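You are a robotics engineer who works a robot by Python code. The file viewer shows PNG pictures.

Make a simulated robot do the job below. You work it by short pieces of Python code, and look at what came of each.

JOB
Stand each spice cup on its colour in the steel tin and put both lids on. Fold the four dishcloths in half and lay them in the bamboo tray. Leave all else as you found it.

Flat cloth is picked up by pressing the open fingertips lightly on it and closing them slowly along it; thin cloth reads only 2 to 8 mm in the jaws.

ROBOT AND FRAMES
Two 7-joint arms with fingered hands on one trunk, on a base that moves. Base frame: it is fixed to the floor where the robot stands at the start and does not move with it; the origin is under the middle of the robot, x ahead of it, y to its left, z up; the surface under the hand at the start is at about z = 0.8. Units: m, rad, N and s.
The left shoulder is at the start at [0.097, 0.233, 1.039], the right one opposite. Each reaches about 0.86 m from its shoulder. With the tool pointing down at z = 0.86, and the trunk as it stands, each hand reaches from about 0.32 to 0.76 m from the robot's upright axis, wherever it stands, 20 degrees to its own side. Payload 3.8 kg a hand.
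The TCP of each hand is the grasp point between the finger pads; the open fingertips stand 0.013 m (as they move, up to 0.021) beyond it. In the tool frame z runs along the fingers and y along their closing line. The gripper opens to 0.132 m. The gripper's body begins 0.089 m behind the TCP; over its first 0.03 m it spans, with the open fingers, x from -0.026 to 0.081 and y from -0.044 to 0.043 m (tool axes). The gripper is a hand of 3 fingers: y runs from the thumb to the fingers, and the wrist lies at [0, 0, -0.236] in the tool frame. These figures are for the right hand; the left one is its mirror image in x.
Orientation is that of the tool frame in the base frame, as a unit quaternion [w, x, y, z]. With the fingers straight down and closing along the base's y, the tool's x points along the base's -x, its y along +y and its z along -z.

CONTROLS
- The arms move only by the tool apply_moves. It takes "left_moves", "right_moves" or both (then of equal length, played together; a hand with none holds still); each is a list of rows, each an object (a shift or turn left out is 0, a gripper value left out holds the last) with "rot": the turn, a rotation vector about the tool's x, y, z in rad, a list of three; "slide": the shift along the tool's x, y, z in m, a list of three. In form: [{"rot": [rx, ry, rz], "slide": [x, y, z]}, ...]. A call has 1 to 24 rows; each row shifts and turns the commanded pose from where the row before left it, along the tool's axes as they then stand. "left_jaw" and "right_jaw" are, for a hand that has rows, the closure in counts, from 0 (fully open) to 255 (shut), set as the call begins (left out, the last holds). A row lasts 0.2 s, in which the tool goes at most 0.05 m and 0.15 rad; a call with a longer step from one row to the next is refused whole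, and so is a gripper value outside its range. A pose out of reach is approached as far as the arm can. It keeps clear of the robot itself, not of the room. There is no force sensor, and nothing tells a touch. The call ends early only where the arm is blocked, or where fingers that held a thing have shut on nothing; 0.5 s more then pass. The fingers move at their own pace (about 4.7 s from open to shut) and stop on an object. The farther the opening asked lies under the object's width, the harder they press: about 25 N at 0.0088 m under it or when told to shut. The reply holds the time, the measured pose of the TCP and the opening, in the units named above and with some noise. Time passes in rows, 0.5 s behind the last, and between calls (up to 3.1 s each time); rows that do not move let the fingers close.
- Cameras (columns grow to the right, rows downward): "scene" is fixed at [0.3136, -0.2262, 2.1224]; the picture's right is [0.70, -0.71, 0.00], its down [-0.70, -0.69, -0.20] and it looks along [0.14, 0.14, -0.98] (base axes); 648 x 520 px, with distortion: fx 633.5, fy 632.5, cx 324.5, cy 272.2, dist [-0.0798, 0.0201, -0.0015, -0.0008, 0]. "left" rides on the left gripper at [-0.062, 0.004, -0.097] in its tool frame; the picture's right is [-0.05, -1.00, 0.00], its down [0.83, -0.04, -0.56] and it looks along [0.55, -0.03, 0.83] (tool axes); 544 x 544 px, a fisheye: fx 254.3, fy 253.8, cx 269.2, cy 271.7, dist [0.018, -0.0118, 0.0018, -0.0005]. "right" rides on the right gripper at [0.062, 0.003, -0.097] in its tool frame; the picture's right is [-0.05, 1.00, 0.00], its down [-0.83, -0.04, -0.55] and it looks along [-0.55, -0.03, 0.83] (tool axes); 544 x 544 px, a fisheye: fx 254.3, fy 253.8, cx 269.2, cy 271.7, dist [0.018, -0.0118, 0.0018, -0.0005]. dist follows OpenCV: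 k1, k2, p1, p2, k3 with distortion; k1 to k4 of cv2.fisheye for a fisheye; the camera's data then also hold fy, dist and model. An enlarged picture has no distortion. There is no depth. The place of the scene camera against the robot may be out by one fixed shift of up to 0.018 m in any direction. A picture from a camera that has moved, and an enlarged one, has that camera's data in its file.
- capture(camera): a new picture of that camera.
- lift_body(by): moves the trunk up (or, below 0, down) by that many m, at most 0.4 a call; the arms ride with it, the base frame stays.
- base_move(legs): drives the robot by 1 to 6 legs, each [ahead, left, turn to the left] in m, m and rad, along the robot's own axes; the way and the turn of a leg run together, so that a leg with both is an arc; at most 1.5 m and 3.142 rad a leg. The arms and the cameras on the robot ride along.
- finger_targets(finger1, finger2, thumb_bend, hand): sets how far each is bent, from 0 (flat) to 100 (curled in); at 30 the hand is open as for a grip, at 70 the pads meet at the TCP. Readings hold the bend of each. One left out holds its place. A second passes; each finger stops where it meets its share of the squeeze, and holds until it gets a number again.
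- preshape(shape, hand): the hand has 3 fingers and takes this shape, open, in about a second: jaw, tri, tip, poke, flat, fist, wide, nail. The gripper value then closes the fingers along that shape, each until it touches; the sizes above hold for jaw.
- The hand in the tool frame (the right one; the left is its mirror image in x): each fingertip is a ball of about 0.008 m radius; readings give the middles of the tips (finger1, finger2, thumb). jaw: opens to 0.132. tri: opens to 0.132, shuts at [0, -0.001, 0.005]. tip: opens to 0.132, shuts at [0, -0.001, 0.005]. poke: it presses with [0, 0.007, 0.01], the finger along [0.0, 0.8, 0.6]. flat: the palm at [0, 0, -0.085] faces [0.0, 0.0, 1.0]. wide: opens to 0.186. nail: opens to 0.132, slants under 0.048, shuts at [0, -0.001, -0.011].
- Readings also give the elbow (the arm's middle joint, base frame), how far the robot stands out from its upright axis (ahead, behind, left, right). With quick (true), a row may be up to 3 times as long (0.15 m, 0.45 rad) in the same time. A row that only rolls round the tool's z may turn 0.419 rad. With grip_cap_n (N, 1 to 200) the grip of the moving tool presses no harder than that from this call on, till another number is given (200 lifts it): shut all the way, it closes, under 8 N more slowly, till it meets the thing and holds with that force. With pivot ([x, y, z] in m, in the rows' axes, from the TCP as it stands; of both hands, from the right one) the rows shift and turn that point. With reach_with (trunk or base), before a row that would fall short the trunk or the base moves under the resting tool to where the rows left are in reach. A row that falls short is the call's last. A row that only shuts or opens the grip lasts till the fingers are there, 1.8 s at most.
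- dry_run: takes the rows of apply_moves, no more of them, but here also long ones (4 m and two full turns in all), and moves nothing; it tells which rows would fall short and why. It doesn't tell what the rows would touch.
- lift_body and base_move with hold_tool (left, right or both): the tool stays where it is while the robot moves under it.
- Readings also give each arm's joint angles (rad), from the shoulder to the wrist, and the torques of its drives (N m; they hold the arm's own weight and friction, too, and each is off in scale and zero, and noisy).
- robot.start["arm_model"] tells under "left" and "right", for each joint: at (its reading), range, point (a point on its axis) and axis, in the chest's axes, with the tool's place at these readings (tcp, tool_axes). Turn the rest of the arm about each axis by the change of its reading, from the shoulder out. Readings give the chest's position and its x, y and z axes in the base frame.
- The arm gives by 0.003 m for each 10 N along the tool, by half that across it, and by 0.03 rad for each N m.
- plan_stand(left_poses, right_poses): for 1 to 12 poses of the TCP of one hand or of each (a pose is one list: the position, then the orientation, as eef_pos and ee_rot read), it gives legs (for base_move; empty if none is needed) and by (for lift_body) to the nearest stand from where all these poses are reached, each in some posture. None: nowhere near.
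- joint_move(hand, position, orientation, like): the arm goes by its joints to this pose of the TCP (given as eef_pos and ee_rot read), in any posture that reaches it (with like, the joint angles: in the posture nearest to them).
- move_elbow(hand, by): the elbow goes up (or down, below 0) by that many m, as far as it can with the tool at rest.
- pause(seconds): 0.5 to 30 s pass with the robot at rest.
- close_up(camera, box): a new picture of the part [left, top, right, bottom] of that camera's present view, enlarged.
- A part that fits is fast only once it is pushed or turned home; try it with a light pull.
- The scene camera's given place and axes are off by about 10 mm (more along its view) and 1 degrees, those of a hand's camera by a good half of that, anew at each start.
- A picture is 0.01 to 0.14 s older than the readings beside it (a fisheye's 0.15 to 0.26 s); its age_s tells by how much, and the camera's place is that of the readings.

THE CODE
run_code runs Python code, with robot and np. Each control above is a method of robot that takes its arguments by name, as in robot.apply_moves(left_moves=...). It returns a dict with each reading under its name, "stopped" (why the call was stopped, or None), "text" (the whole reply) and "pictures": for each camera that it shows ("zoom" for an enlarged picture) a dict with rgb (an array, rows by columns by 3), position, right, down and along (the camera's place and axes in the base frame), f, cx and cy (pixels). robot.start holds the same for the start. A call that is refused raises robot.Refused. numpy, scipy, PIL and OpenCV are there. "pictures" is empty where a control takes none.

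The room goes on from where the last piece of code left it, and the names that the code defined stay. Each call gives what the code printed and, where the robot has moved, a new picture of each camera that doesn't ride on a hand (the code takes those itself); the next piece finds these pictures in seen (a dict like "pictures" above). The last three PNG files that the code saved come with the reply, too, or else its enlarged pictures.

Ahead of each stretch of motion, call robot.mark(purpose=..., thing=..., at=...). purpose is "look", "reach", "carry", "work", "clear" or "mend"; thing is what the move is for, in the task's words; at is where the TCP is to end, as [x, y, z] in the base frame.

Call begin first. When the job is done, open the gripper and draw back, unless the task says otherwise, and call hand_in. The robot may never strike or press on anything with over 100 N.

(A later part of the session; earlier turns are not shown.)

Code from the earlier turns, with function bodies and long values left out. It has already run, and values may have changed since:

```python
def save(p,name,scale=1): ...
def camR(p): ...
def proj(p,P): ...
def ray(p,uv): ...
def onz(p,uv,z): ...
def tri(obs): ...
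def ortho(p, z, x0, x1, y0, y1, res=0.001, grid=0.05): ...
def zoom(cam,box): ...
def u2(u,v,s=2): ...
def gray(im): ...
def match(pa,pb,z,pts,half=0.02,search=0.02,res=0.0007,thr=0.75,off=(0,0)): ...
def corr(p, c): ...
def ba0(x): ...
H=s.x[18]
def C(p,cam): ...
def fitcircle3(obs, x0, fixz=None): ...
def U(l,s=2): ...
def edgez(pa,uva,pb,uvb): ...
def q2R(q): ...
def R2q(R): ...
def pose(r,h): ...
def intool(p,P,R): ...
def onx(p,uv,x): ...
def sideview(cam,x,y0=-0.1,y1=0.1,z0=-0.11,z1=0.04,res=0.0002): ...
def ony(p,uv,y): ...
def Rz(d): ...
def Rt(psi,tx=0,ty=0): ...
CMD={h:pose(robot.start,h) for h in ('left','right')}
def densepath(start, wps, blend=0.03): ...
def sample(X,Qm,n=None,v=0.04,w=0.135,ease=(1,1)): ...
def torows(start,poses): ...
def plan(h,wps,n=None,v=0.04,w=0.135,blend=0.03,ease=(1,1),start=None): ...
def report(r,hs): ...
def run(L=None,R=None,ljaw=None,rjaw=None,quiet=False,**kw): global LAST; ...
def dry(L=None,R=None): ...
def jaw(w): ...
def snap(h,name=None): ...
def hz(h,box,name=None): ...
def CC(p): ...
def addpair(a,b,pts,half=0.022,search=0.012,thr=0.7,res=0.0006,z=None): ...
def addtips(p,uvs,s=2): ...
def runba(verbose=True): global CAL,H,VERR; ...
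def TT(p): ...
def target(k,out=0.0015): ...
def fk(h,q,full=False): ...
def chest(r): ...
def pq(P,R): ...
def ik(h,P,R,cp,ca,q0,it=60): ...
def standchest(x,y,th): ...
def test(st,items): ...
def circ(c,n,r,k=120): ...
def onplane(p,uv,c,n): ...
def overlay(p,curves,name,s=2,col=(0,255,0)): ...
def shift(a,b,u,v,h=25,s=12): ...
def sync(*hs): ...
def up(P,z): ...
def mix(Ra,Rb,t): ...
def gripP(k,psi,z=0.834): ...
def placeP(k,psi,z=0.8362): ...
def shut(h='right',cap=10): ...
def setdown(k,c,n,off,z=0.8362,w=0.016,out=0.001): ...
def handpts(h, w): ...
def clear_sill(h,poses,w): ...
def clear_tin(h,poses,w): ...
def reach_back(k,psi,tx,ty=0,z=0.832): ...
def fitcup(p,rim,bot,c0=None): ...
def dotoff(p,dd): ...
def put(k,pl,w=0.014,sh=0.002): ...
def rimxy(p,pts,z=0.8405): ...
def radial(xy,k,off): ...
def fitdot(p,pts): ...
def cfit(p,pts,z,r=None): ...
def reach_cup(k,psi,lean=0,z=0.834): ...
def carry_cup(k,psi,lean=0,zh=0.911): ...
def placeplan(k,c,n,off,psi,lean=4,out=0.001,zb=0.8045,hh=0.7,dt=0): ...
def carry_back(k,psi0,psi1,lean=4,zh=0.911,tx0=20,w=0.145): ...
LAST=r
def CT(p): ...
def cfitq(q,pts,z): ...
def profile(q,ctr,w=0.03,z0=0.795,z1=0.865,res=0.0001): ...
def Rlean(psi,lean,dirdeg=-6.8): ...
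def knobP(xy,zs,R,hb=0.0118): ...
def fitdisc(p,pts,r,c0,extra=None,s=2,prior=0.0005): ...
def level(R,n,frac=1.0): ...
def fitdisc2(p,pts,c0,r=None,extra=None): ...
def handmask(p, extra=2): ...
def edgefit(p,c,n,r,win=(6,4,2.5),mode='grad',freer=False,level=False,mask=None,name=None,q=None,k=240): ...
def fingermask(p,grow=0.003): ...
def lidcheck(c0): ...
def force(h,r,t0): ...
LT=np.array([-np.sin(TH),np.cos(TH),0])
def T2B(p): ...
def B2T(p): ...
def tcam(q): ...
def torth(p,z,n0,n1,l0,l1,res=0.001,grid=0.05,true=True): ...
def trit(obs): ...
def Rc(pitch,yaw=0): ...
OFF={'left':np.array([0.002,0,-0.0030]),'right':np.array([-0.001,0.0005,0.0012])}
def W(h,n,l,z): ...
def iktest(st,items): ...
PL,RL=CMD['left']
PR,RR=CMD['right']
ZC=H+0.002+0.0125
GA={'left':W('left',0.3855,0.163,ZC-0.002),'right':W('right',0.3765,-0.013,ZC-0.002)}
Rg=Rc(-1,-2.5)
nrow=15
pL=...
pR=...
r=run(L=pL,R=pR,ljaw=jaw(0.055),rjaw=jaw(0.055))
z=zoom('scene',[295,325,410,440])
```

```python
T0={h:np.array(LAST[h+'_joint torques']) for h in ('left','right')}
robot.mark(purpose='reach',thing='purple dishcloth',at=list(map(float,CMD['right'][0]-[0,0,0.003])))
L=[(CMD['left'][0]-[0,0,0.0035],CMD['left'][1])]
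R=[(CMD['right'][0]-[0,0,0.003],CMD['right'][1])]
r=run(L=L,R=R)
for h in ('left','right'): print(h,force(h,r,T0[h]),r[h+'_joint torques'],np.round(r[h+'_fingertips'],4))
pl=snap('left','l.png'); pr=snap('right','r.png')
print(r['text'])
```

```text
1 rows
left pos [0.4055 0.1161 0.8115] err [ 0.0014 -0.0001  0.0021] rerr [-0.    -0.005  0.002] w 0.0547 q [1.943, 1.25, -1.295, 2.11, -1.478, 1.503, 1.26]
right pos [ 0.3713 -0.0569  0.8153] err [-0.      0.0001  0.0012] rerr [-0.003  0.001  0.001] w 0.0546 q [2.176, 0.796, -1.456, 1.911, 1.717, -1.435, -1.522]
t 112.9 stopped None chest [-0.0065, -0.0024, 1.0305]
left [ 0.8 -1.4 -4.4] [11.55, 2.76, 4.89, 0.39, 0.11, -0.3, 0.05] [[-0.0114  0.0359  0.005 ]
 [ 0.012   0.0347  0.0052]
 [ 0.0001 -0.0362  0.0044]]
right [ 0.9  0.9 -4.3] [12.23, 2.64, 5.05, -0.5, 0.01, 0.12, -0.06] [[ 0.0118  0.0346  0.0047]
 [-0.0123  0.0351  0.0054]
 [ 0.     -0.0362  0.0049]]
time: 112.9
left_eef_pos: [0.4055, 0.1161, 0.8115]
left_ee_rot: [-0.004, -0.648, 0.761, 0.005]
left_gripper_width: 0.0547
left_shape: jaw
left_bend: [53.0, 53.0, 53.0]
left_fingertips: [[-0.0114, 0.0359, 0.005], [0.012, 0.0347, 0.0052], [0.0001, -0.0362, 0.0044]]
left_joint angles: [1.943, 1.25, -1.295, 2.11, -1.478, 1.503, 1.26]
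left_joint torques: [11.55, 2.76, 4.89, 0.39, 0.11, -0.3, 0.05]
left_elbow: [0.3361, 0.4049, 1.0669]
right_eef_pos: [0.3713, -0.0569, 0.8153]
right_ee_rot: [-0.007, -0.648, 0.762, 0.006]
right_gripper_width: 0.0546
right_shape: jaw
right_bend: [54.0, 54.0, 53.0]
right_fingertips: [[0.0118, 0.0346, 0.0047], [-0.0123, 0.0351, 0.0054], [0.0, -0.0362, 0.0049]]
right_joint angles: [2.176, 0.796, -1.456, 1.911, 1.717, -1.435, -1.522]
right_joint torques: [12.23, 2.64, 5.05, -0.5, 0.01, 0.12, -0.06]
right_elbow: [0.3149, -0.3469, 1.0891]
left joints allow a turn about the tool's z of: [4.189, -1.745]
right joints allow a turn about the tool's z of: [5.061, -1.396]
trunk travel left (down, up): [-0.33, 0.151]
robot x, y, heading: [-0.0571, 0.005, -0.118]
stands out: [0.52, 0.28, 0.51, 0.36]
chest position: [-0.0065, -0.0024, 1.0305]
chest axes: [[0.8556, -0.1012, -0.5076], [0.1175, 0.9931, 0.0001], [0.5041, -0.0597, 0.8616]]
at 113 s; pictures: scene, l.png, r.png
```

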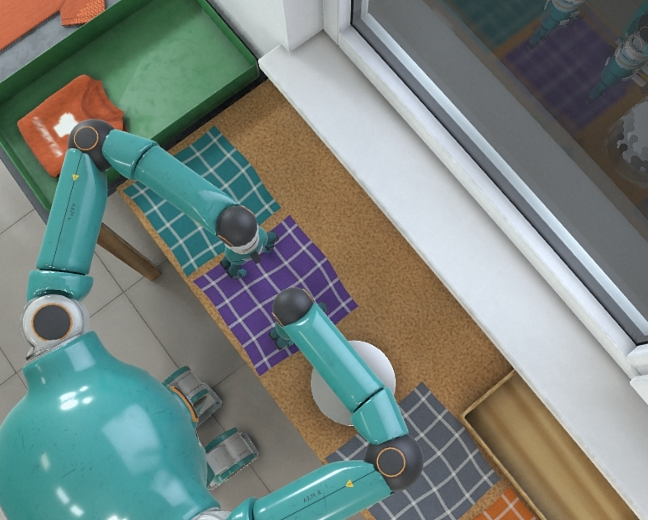

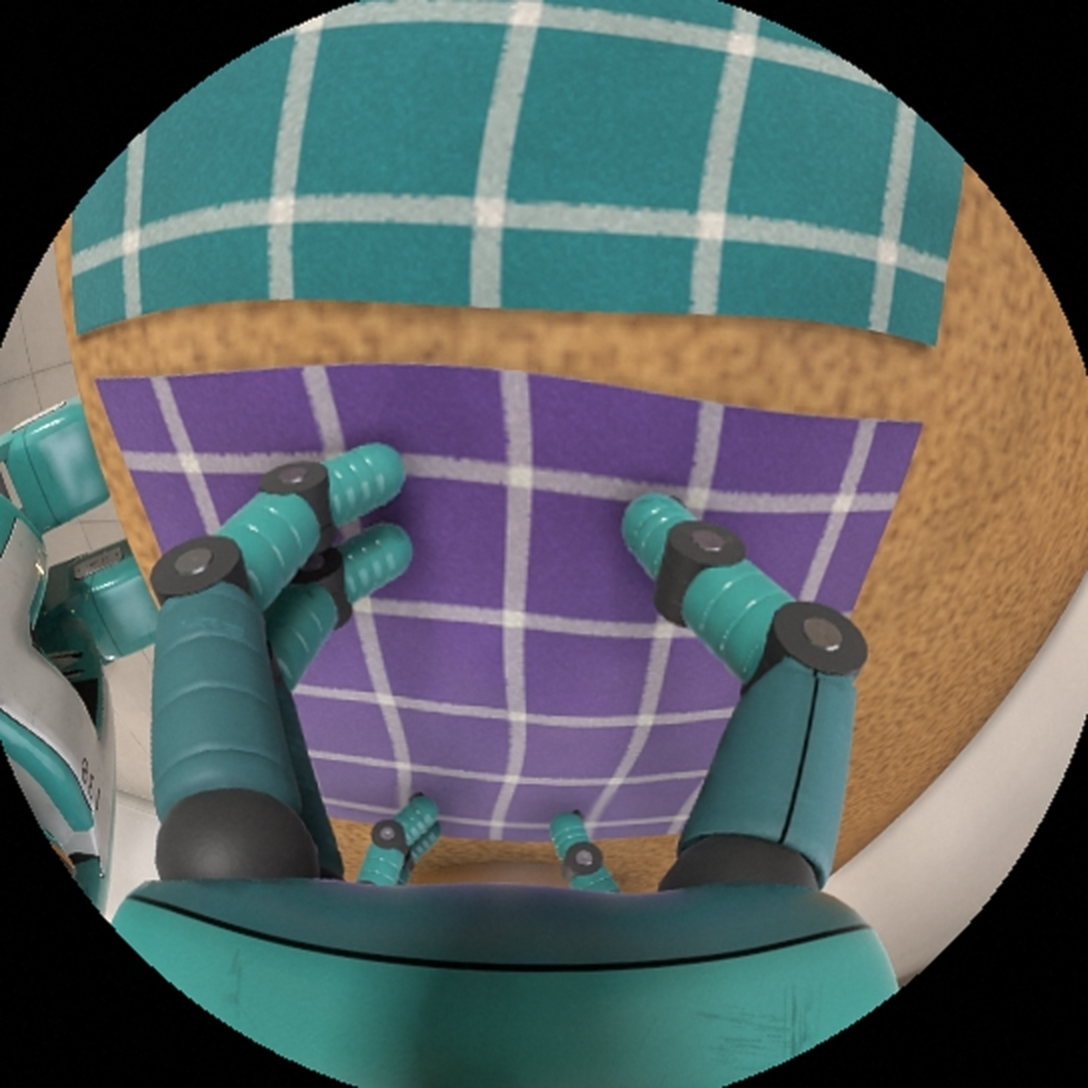

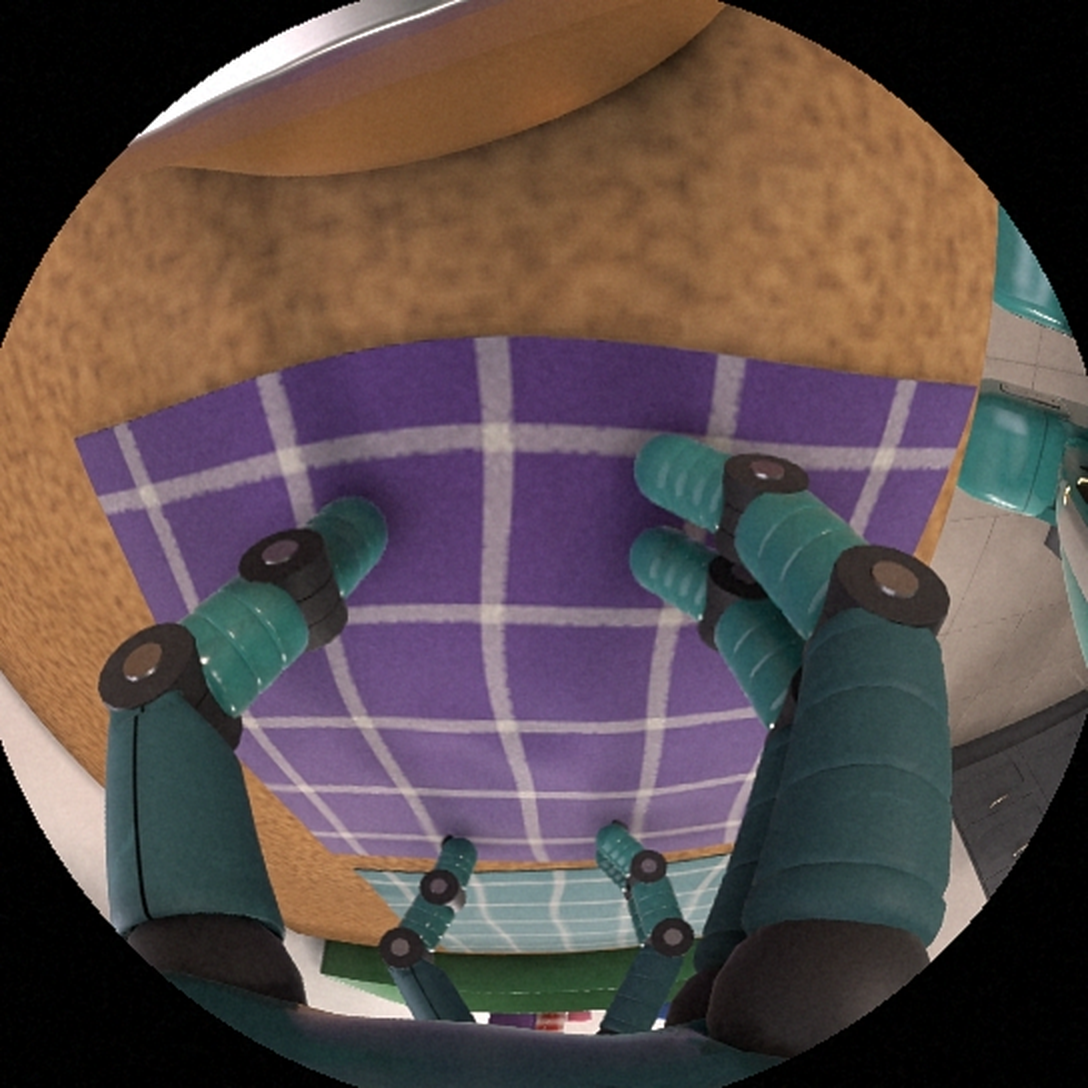

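```python
robot.mark(purpose='work',thing='purple dishcloth',at=list(map(float,CMD['right'][0])))
r=run(L=[CMD['left']]*2,R=[CMD['right']]*2,ljaw=255,rjaw=255,grip_cap_n=25)
for h in ('left','right'): print(h,force(h,r,T0[h]),r[h+'_gripper_width'],r[h+'_bend'],np.round(r[h+'_fingertips'],4))
pl=snap('left','l.png'); pr=snap('right','r.png')
```

```text
2 rows
left pos [0.4051 0.1157 0.8106] err [ 0.001  -0.0005  0.0012] rerr [-0.    -0.005  0.001] w 0.0101 q [1.941, 1.25, -1.297, 2.11, -1.48, 1.501, 1.26]
right pos [ 0.3703 -0.0566  0.8149] err [-0.001   0.0004  0.0008] rerr [-0.004  0.003  0.004] w 0.0111 q [2.175, 0.796, -1.456, 1.915, 1.717, -1.435, -1.522]
t 116.2 stopped None chest [-0.0066, -0.0024, 1.0304]
left [ 0.6  1.  -0.5] 0.0101 [73.0, 73.0, 67.0] [[-0.0118  0.0021  0.0011]
 [ 0.0111  0.0026  0.0013]
 [-0.0003 -0.0077 -0.0009]]
right [ 2.6 -0.9 -3.3] 0.0111 [73.0, 73.0, 64.0] [[ 0.0115  0.0014  0.0023]
 [-0.0115  0.0011  0.0033]
 [-0.0004 -0.0138  0.001 ]]
at 116 s; pictures: scene, l.png, r.png
```

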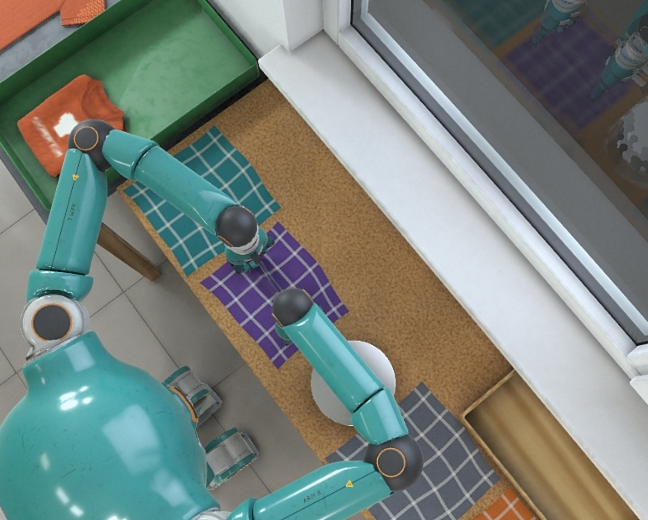

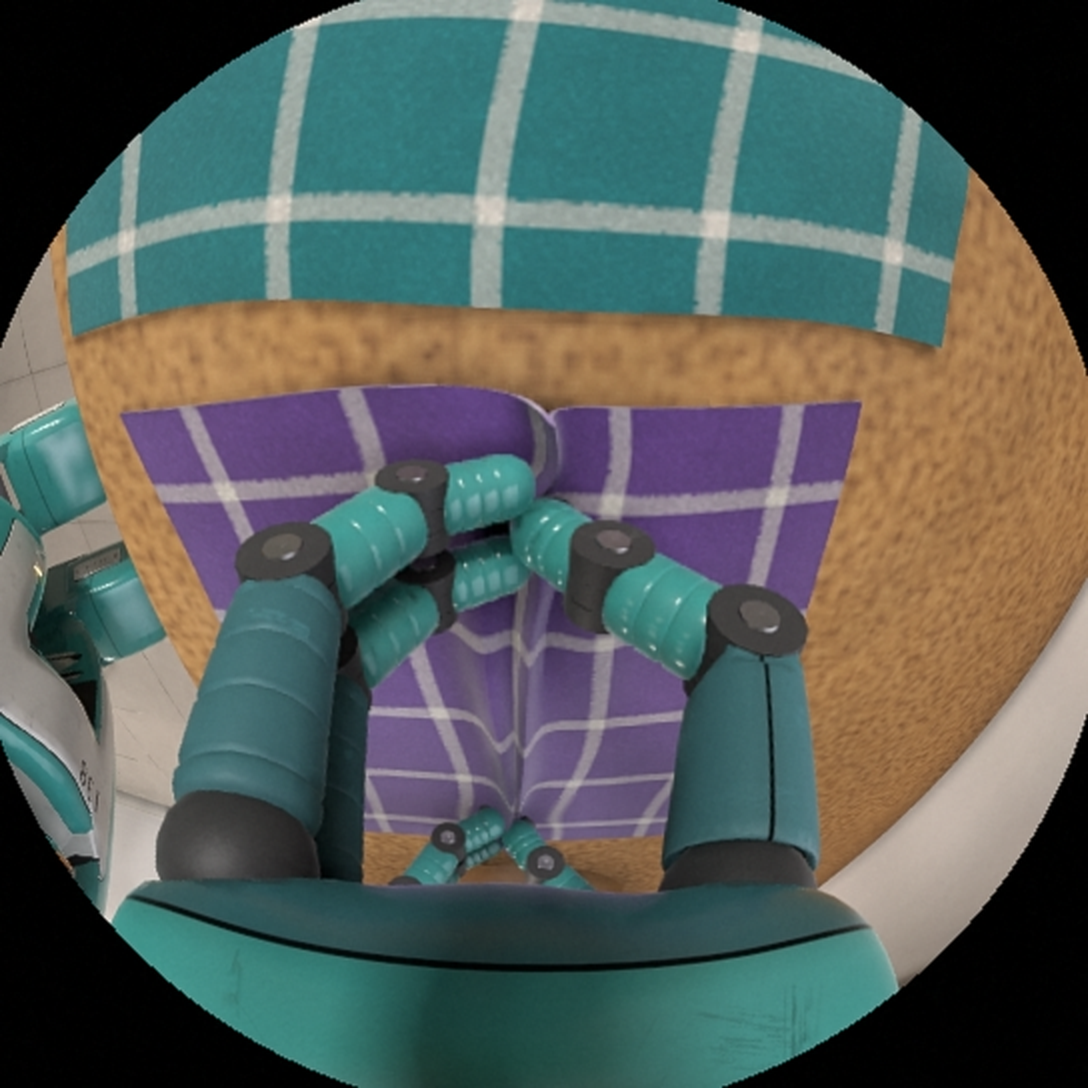

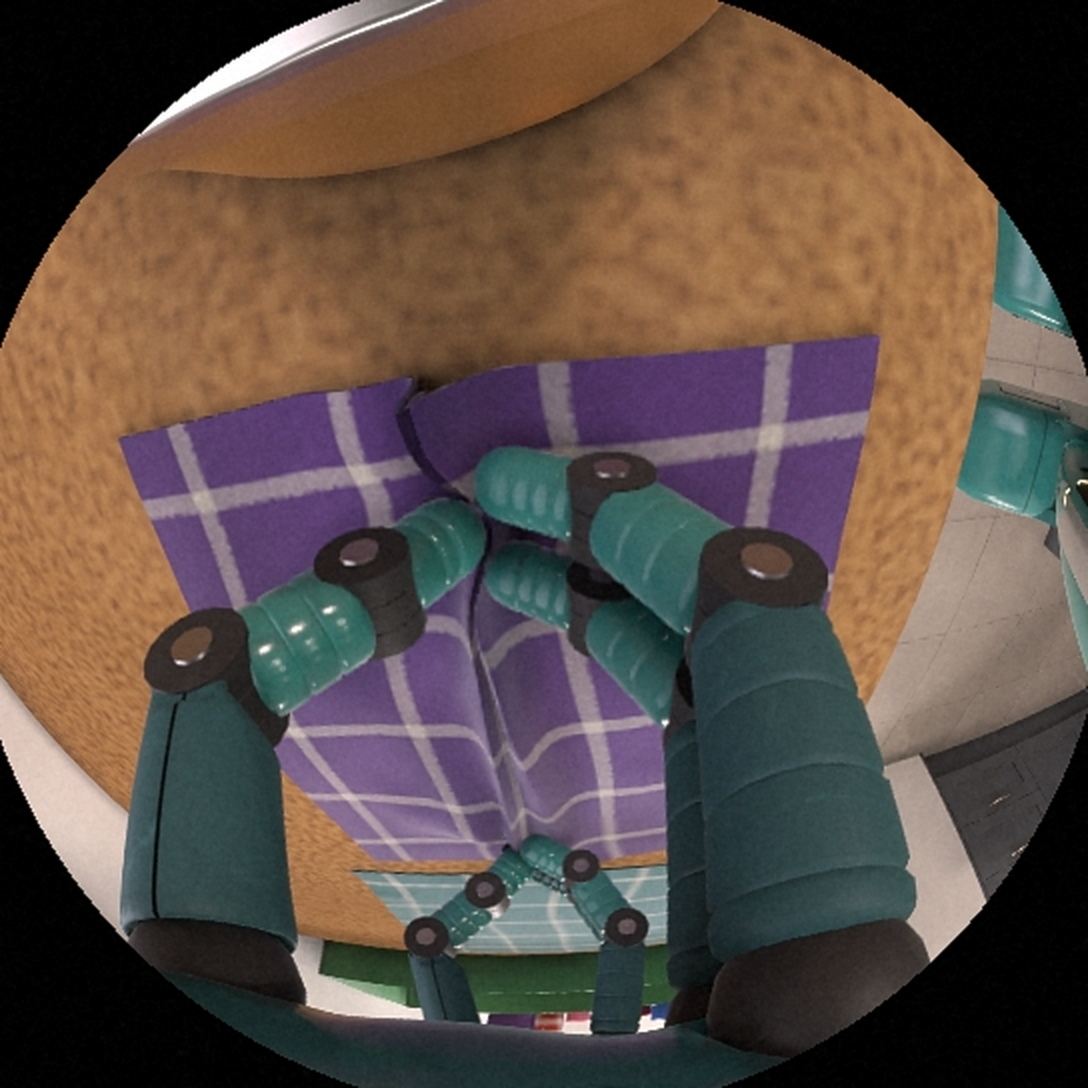

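```python
a=hz('left',[200,170,330,340],'a.png'); b=hz('right',[180,170,320,350],'b.png'); c=hz('left',[200,340,310,450],'c.png')
print(a['rgb'].shape)
```

```text
(544, 544, 3)
at 116 s; pictures: a.png, b.png, c.png
```

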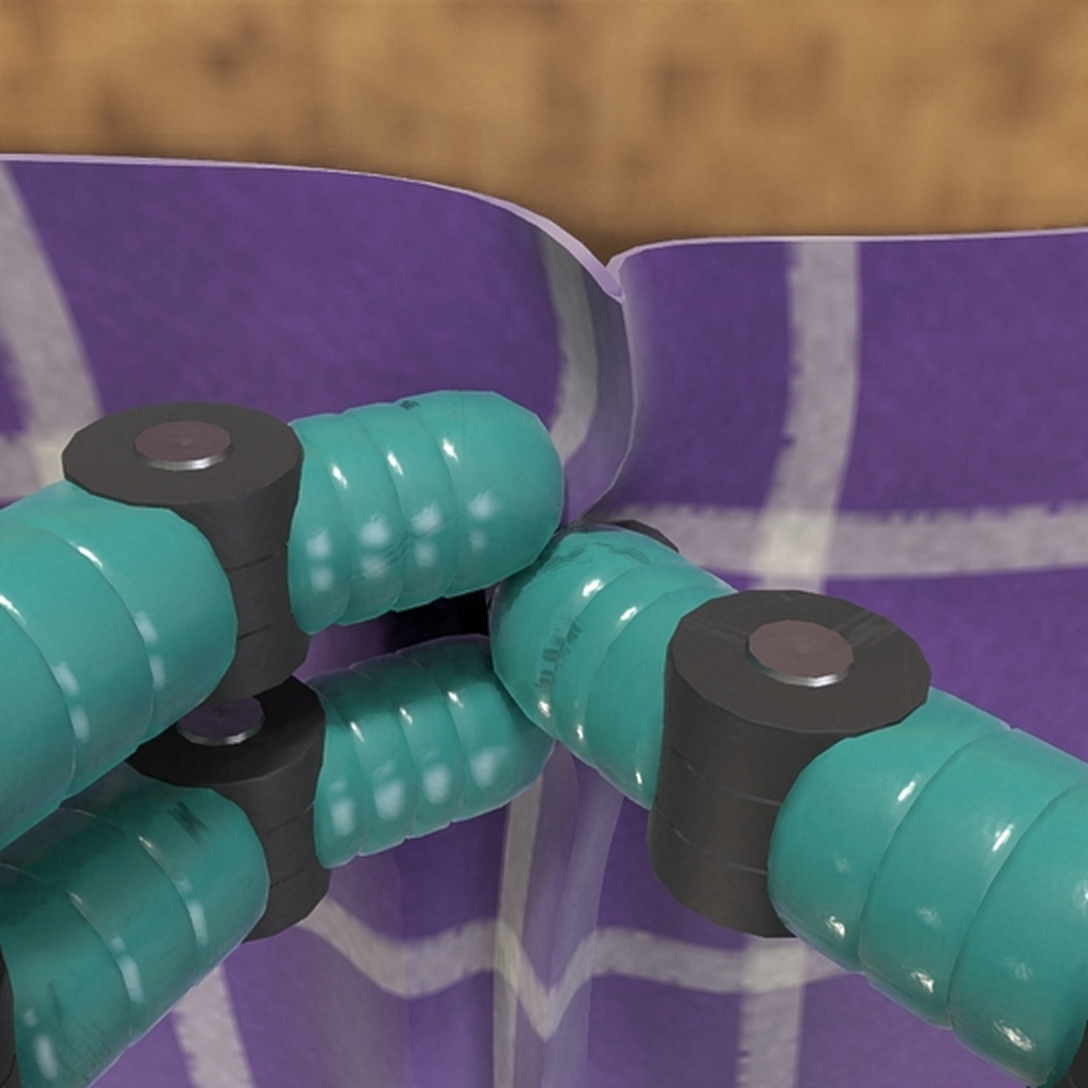

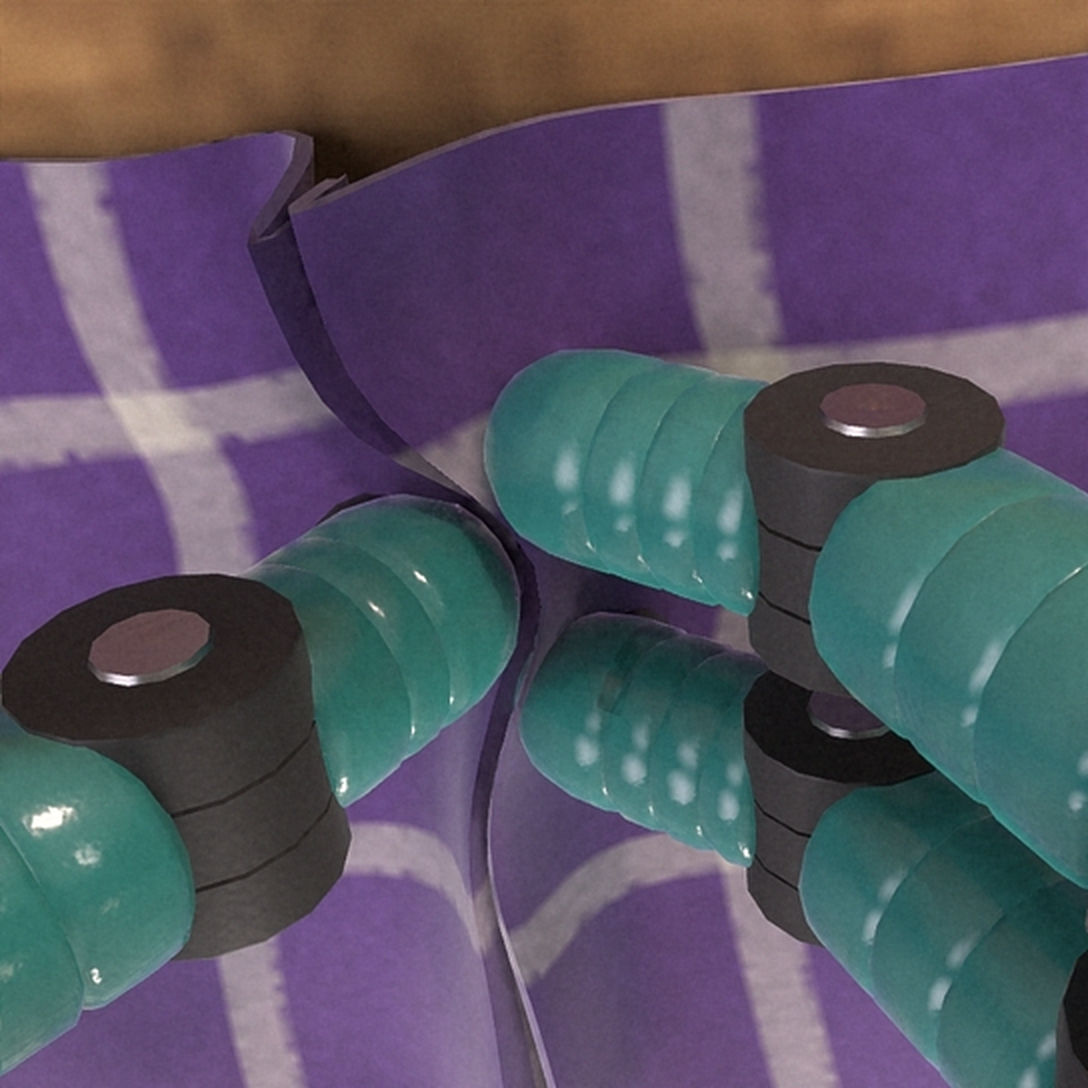

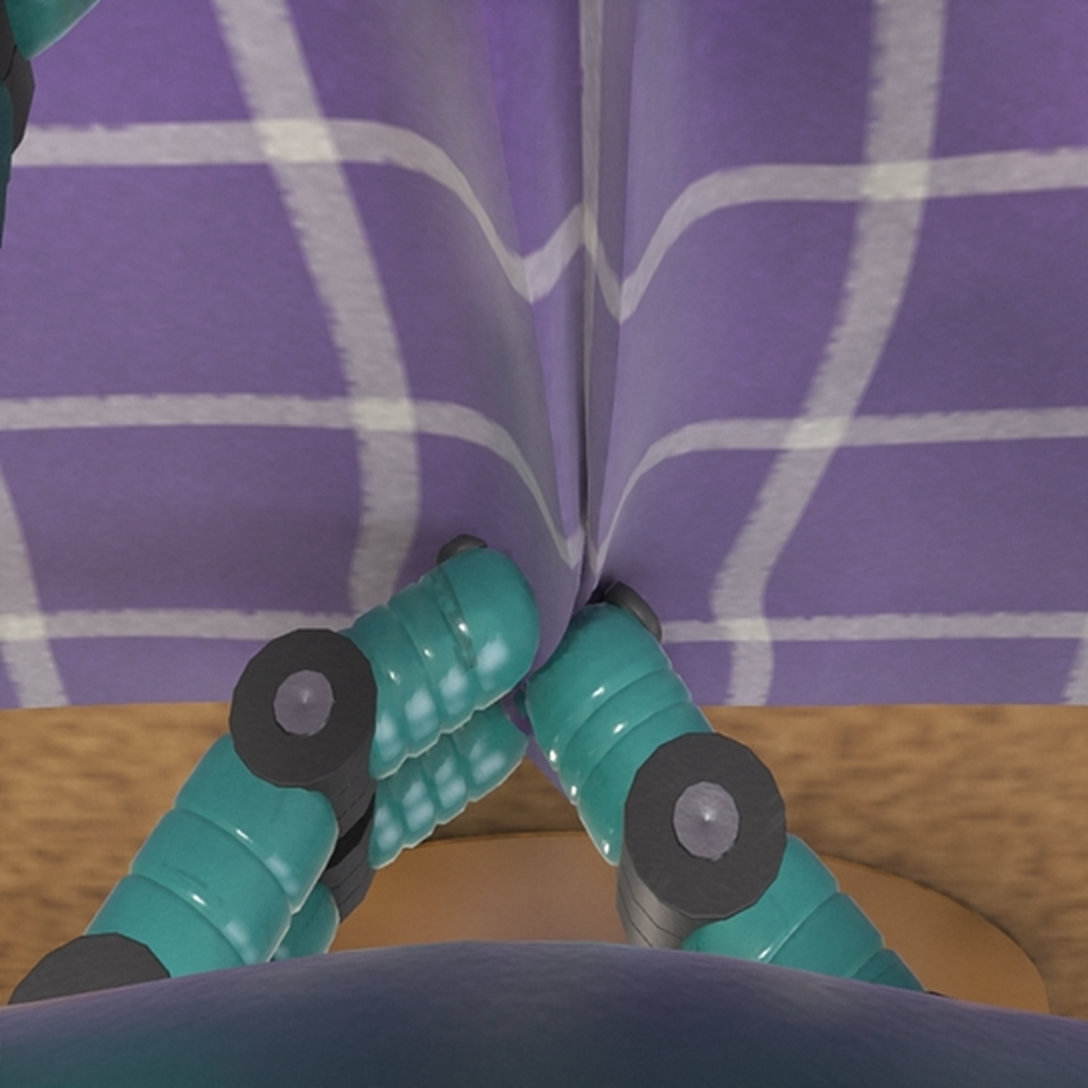

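```python
c=hz('right',[215,380,305,470],'c.png')
```

```text
at 116 s; pictures: c.png
```

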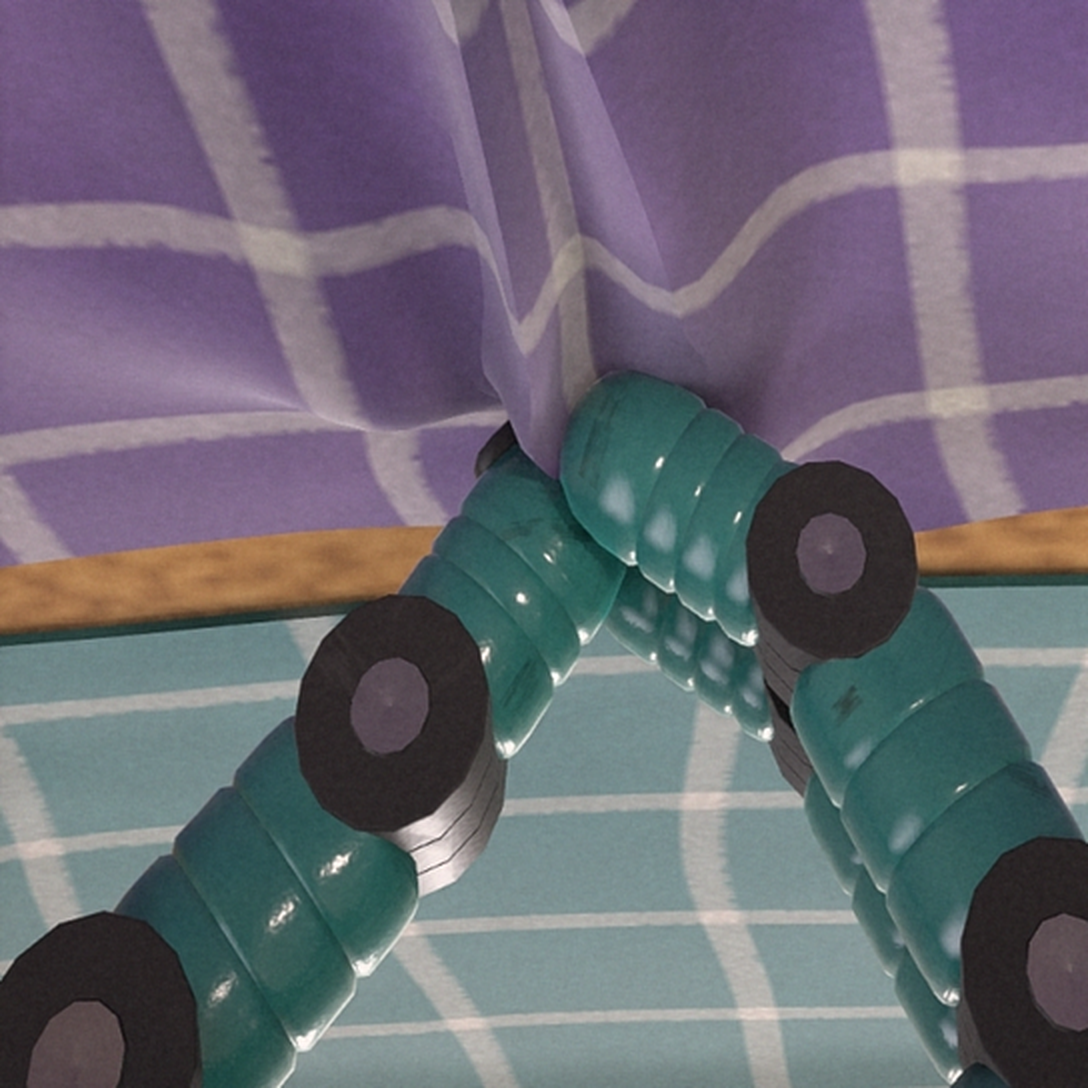

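```python
robot.mark(purpose='work',thing='purple dishcloth',at=list(map(float,CMD['right'][0]+[0,0,0.14])))
dzs=[0.004,0.011,0.021,0.033]
L=[(CMD['left'][0]+[0,0,d],CMD['left'][1]) for d in dzs]; R=[(CMD['right'][0]+[0,0,d],CMD['right'][1]) for d in dzs]
r=run(L=L,R=R)
for h in ('left','right'): print(h,r[h+'_gripper_width'],r[h+'_bend'],np.round(r[h+'_fingertips'],4))
pl=snap('left','l.png'); pr=snap('right','r.png')
```

```text
4 rows
left pos [0.4052 0.1159 0.8429] err [ 0.0011 -0.0003  0.0005] rerr [-0.    -0.005  0.001] w 0.0024 q [1.991, 1.264, -1.255, 2.103, -1.41, 1.557, 1.255]
right pos [ 0.3711 -0.0568  0.8469] err [-0.0002  0.0002 -0.0002] rerr [-0.004  0.003  0.001] w 0.0064 q [2.217, 0.81, -1.41, 1.904, 1.775, -1.487, -1.531]
t 117.5 stopped None chest [-0.0057, -0.0023, 1.0304]
left 0.0024 [73.0, 73.0, 68.0] [[-0.0123  0.0014  0.0031]
 [ 0.0124  0.0007  0.0034]
 [-0.0003 -0.0072  0.0014]]
right 0.0064 [73.0, 73.0, 65.0] [[ 0.0121  0.0013  0.0029]
 [-0.0128  0.0001  0.0027]
 [-0.0006 -0.0131 -0.0001]]
at 118 s; pictures: scene, l.png, r.png
```

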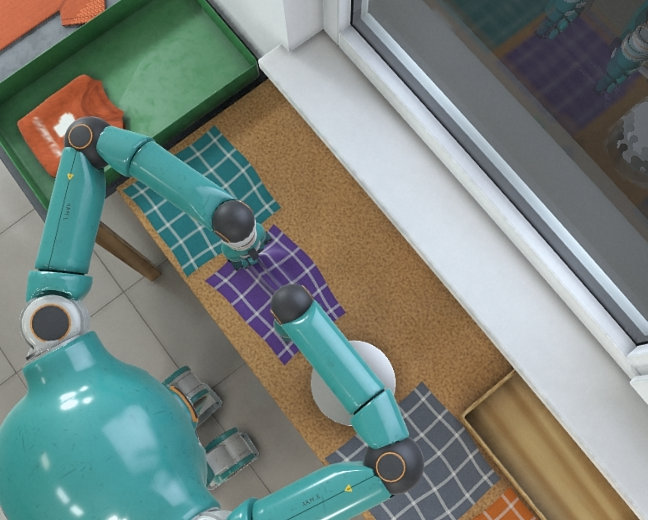

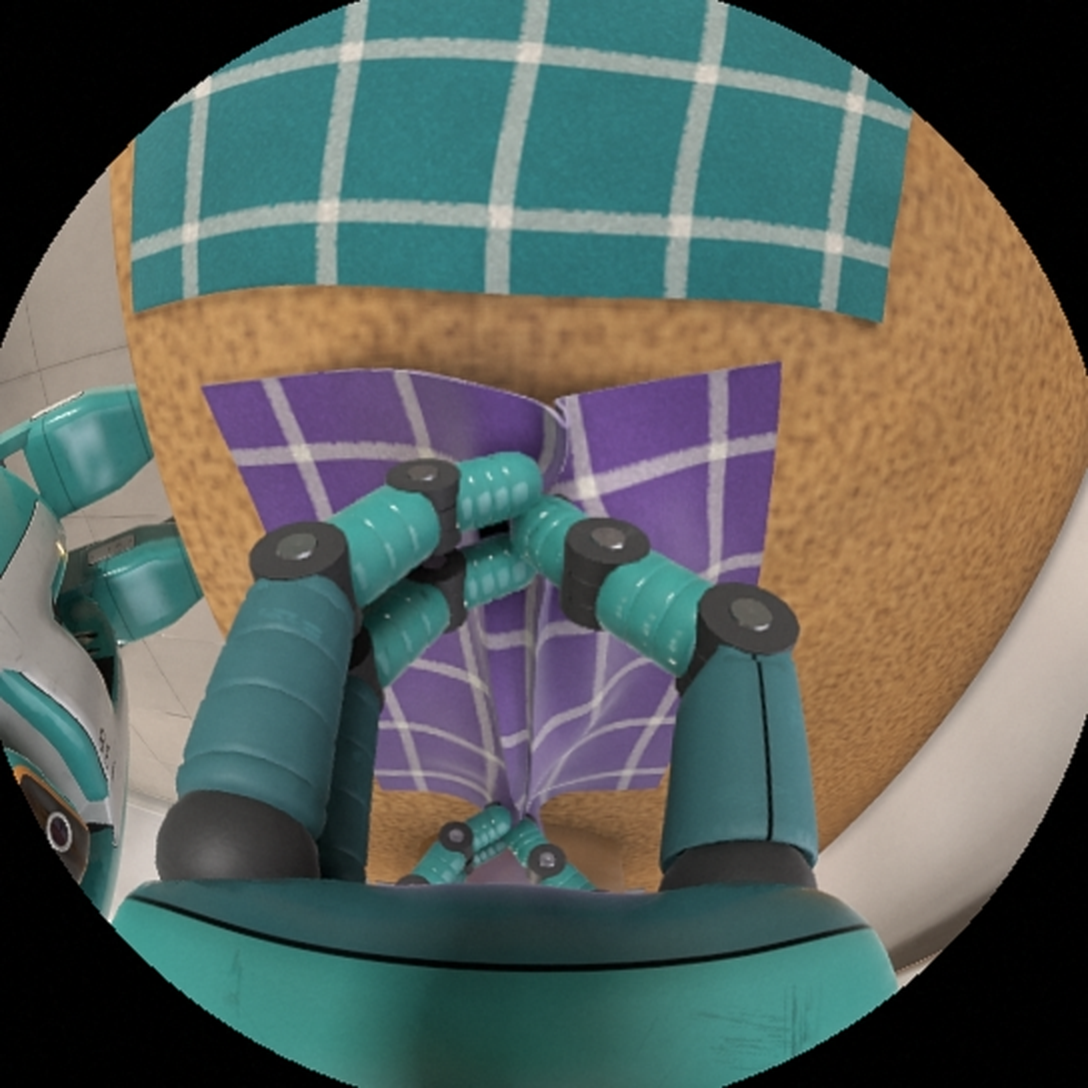

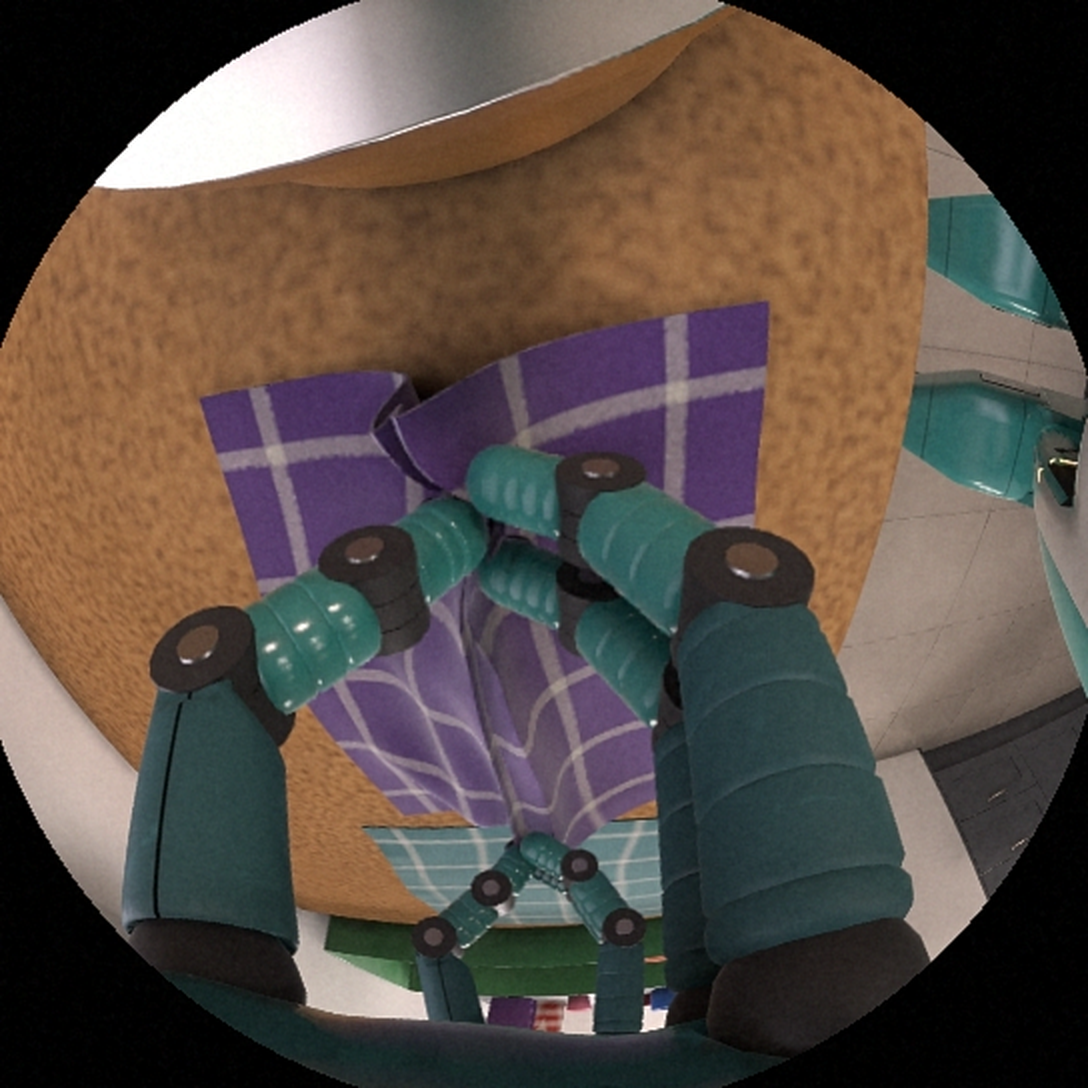

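```python
a=hz('left',[190,160,340,340],'a.png'); b=hz('left',[200,310,320,430],'b.png'); c=hz('right',[205,345,325,465],'c.png')
```

```text
at 118 s; pictures: a.png, b.png, c.png
```

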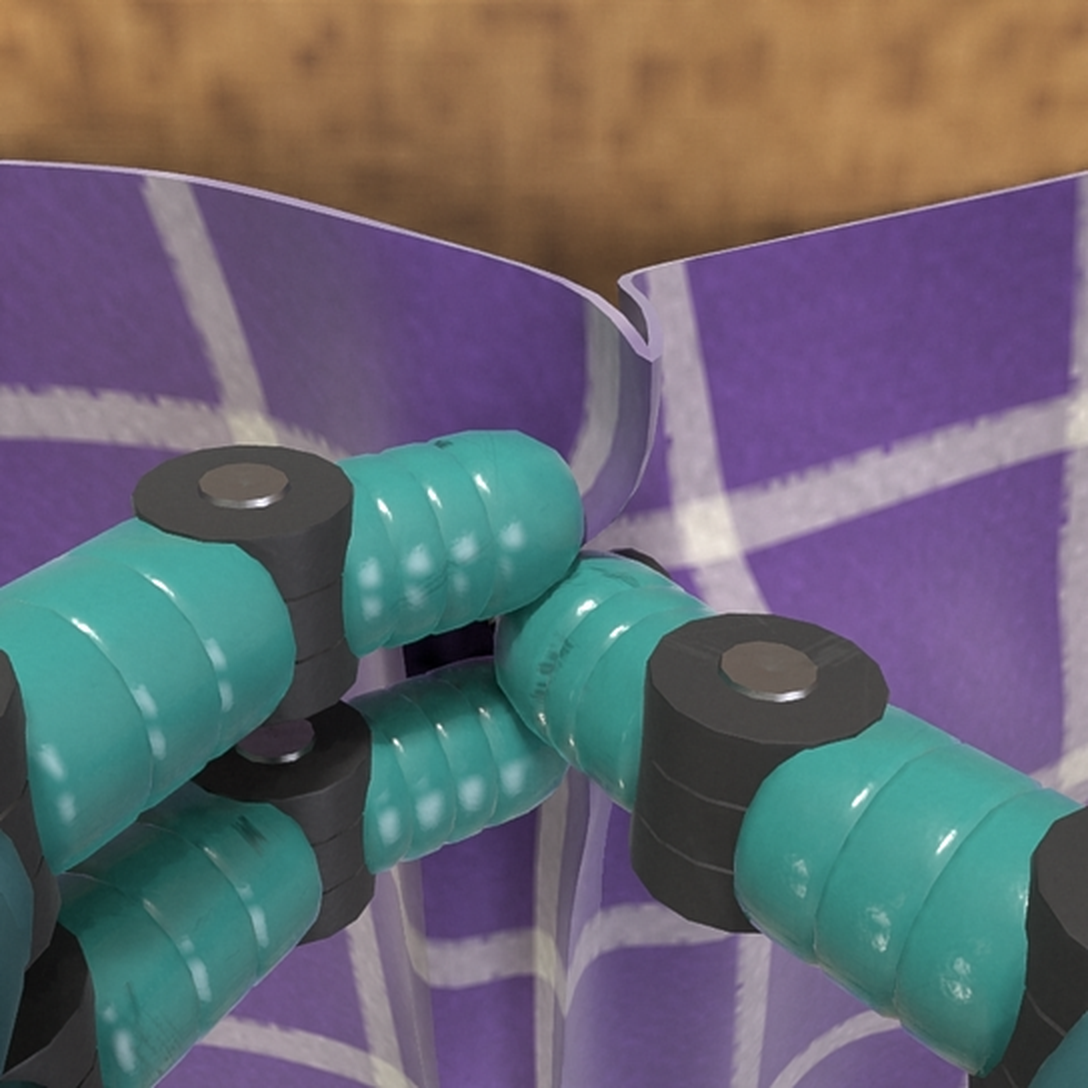

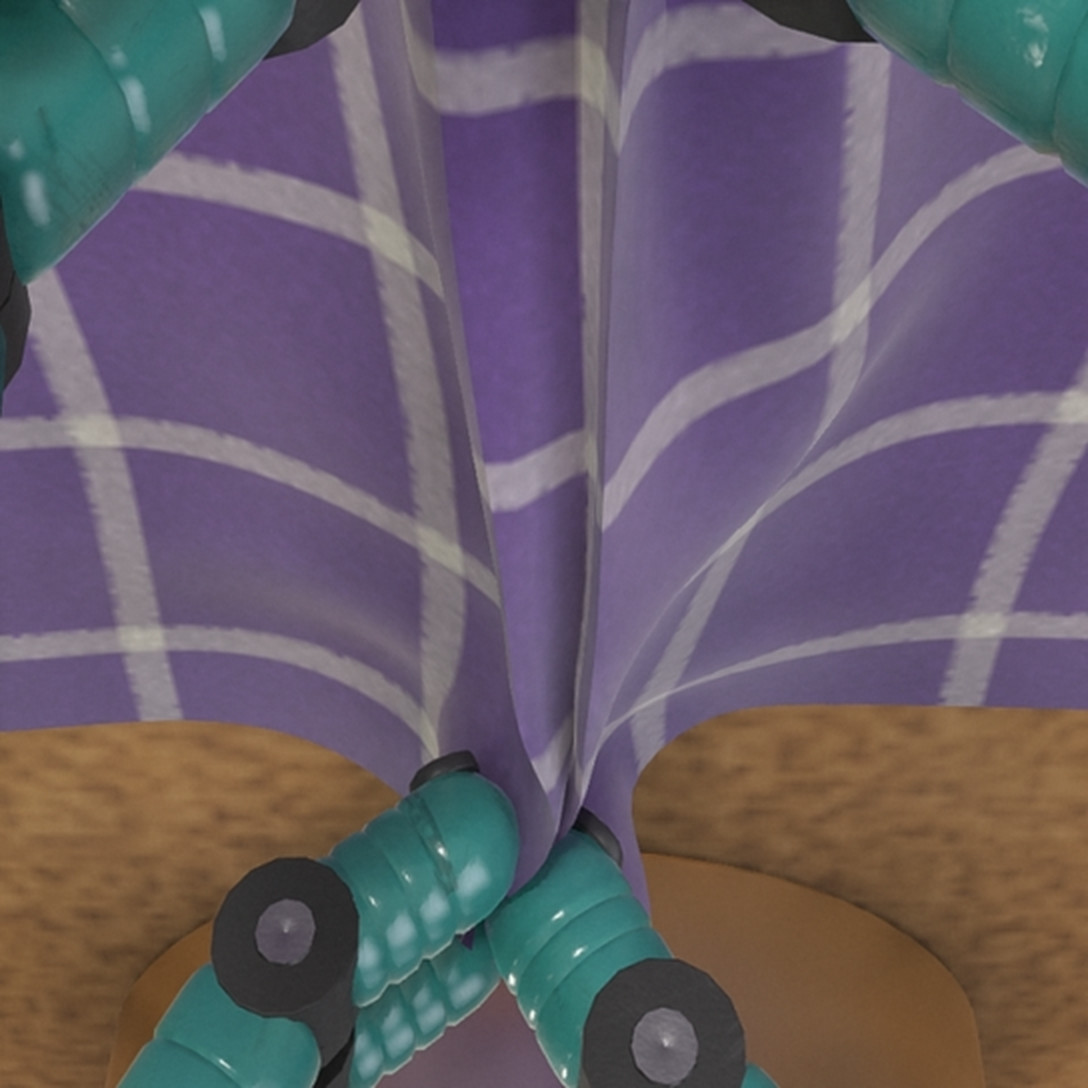

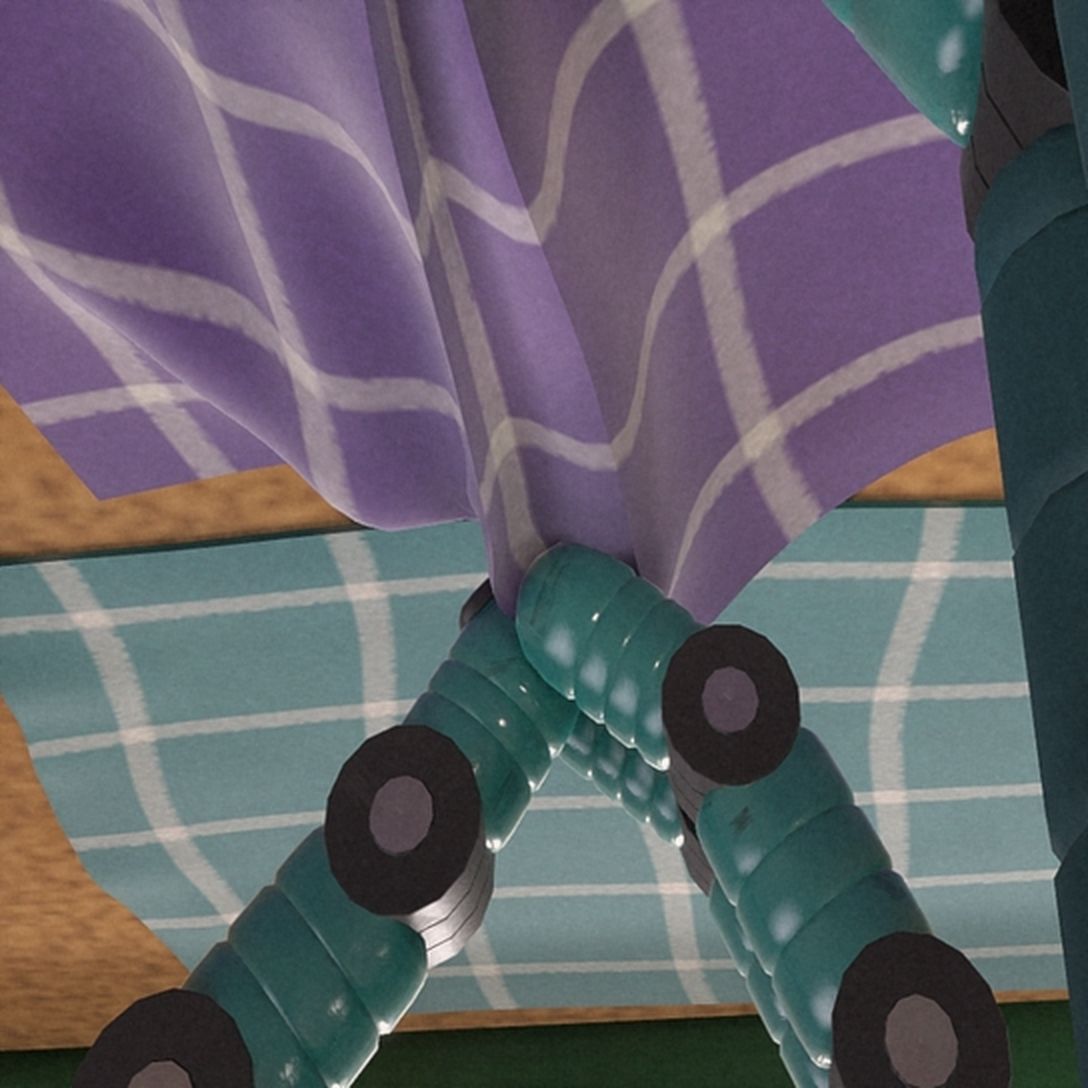

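```python
dzs=[0.012,0.030,0.050,0.070,0.090,0.108,0.120]
L=[(CMD['left'][0]+[0,0,d],CMD['left'][1]) for d in dzs]; R=[(CMD['right'][0]+[0,0,d],CMD['right'][1]) for d in dzs]
robot.mark(purpose='work',thing='purple dishcloth',at=list(map(float,R[-1][0])))
r=run(L=L,R=R)
for h in ('left','right'): print(h,r[h+'_gripper_width'],r[h+'_bend'],np.round(r[h+'_fingertips'],4))
pl=snap('left','l.png'); pr=snap('right','r.png'); z=zoom('scene',[150,180,400,400]); z['hand']='scene'; save(z,'z.png',1.5)
```

```text
7 rows
left pos [0.405  0.1153 0.9625] err [ 0.0009 -0.0009  0.0001] rerr [ 0.002 -0.005  0.001] w 0.001 q [2.217, 1.269, -1.164, 1.977, -1.18, 1.766, 1.227]
right pos [ 0.3716 -0.0567  0.9668] err [ 0.0003  0.0003 -0.0003] rerr [-0.004 -0.     0.004] w 0.0048 q [2.403, 0.838, -1.299, 1.778, 1.988, -1.67, -1.595]
t 119.4 stopped None chest [-0.0058, -0.0023, 1.0306]
left 0.001 [73.0, 73.0, 68.0] [[-0.0118  0.0014  0.0031]
 [ 0.0124  0.0013  0.0038]
 [-0.0001 -0.0079  0.0008]]
right 0.0048 [73.0, 73.0, 65.0] [[ 0.0114 -0.0008  0.0029]
 [-0.012   0.0001  0.0038]
 [ 0.0002 -0.0134  0.0022]]
at 121 s; pictures: scene, l.png, r.png, z.png
```

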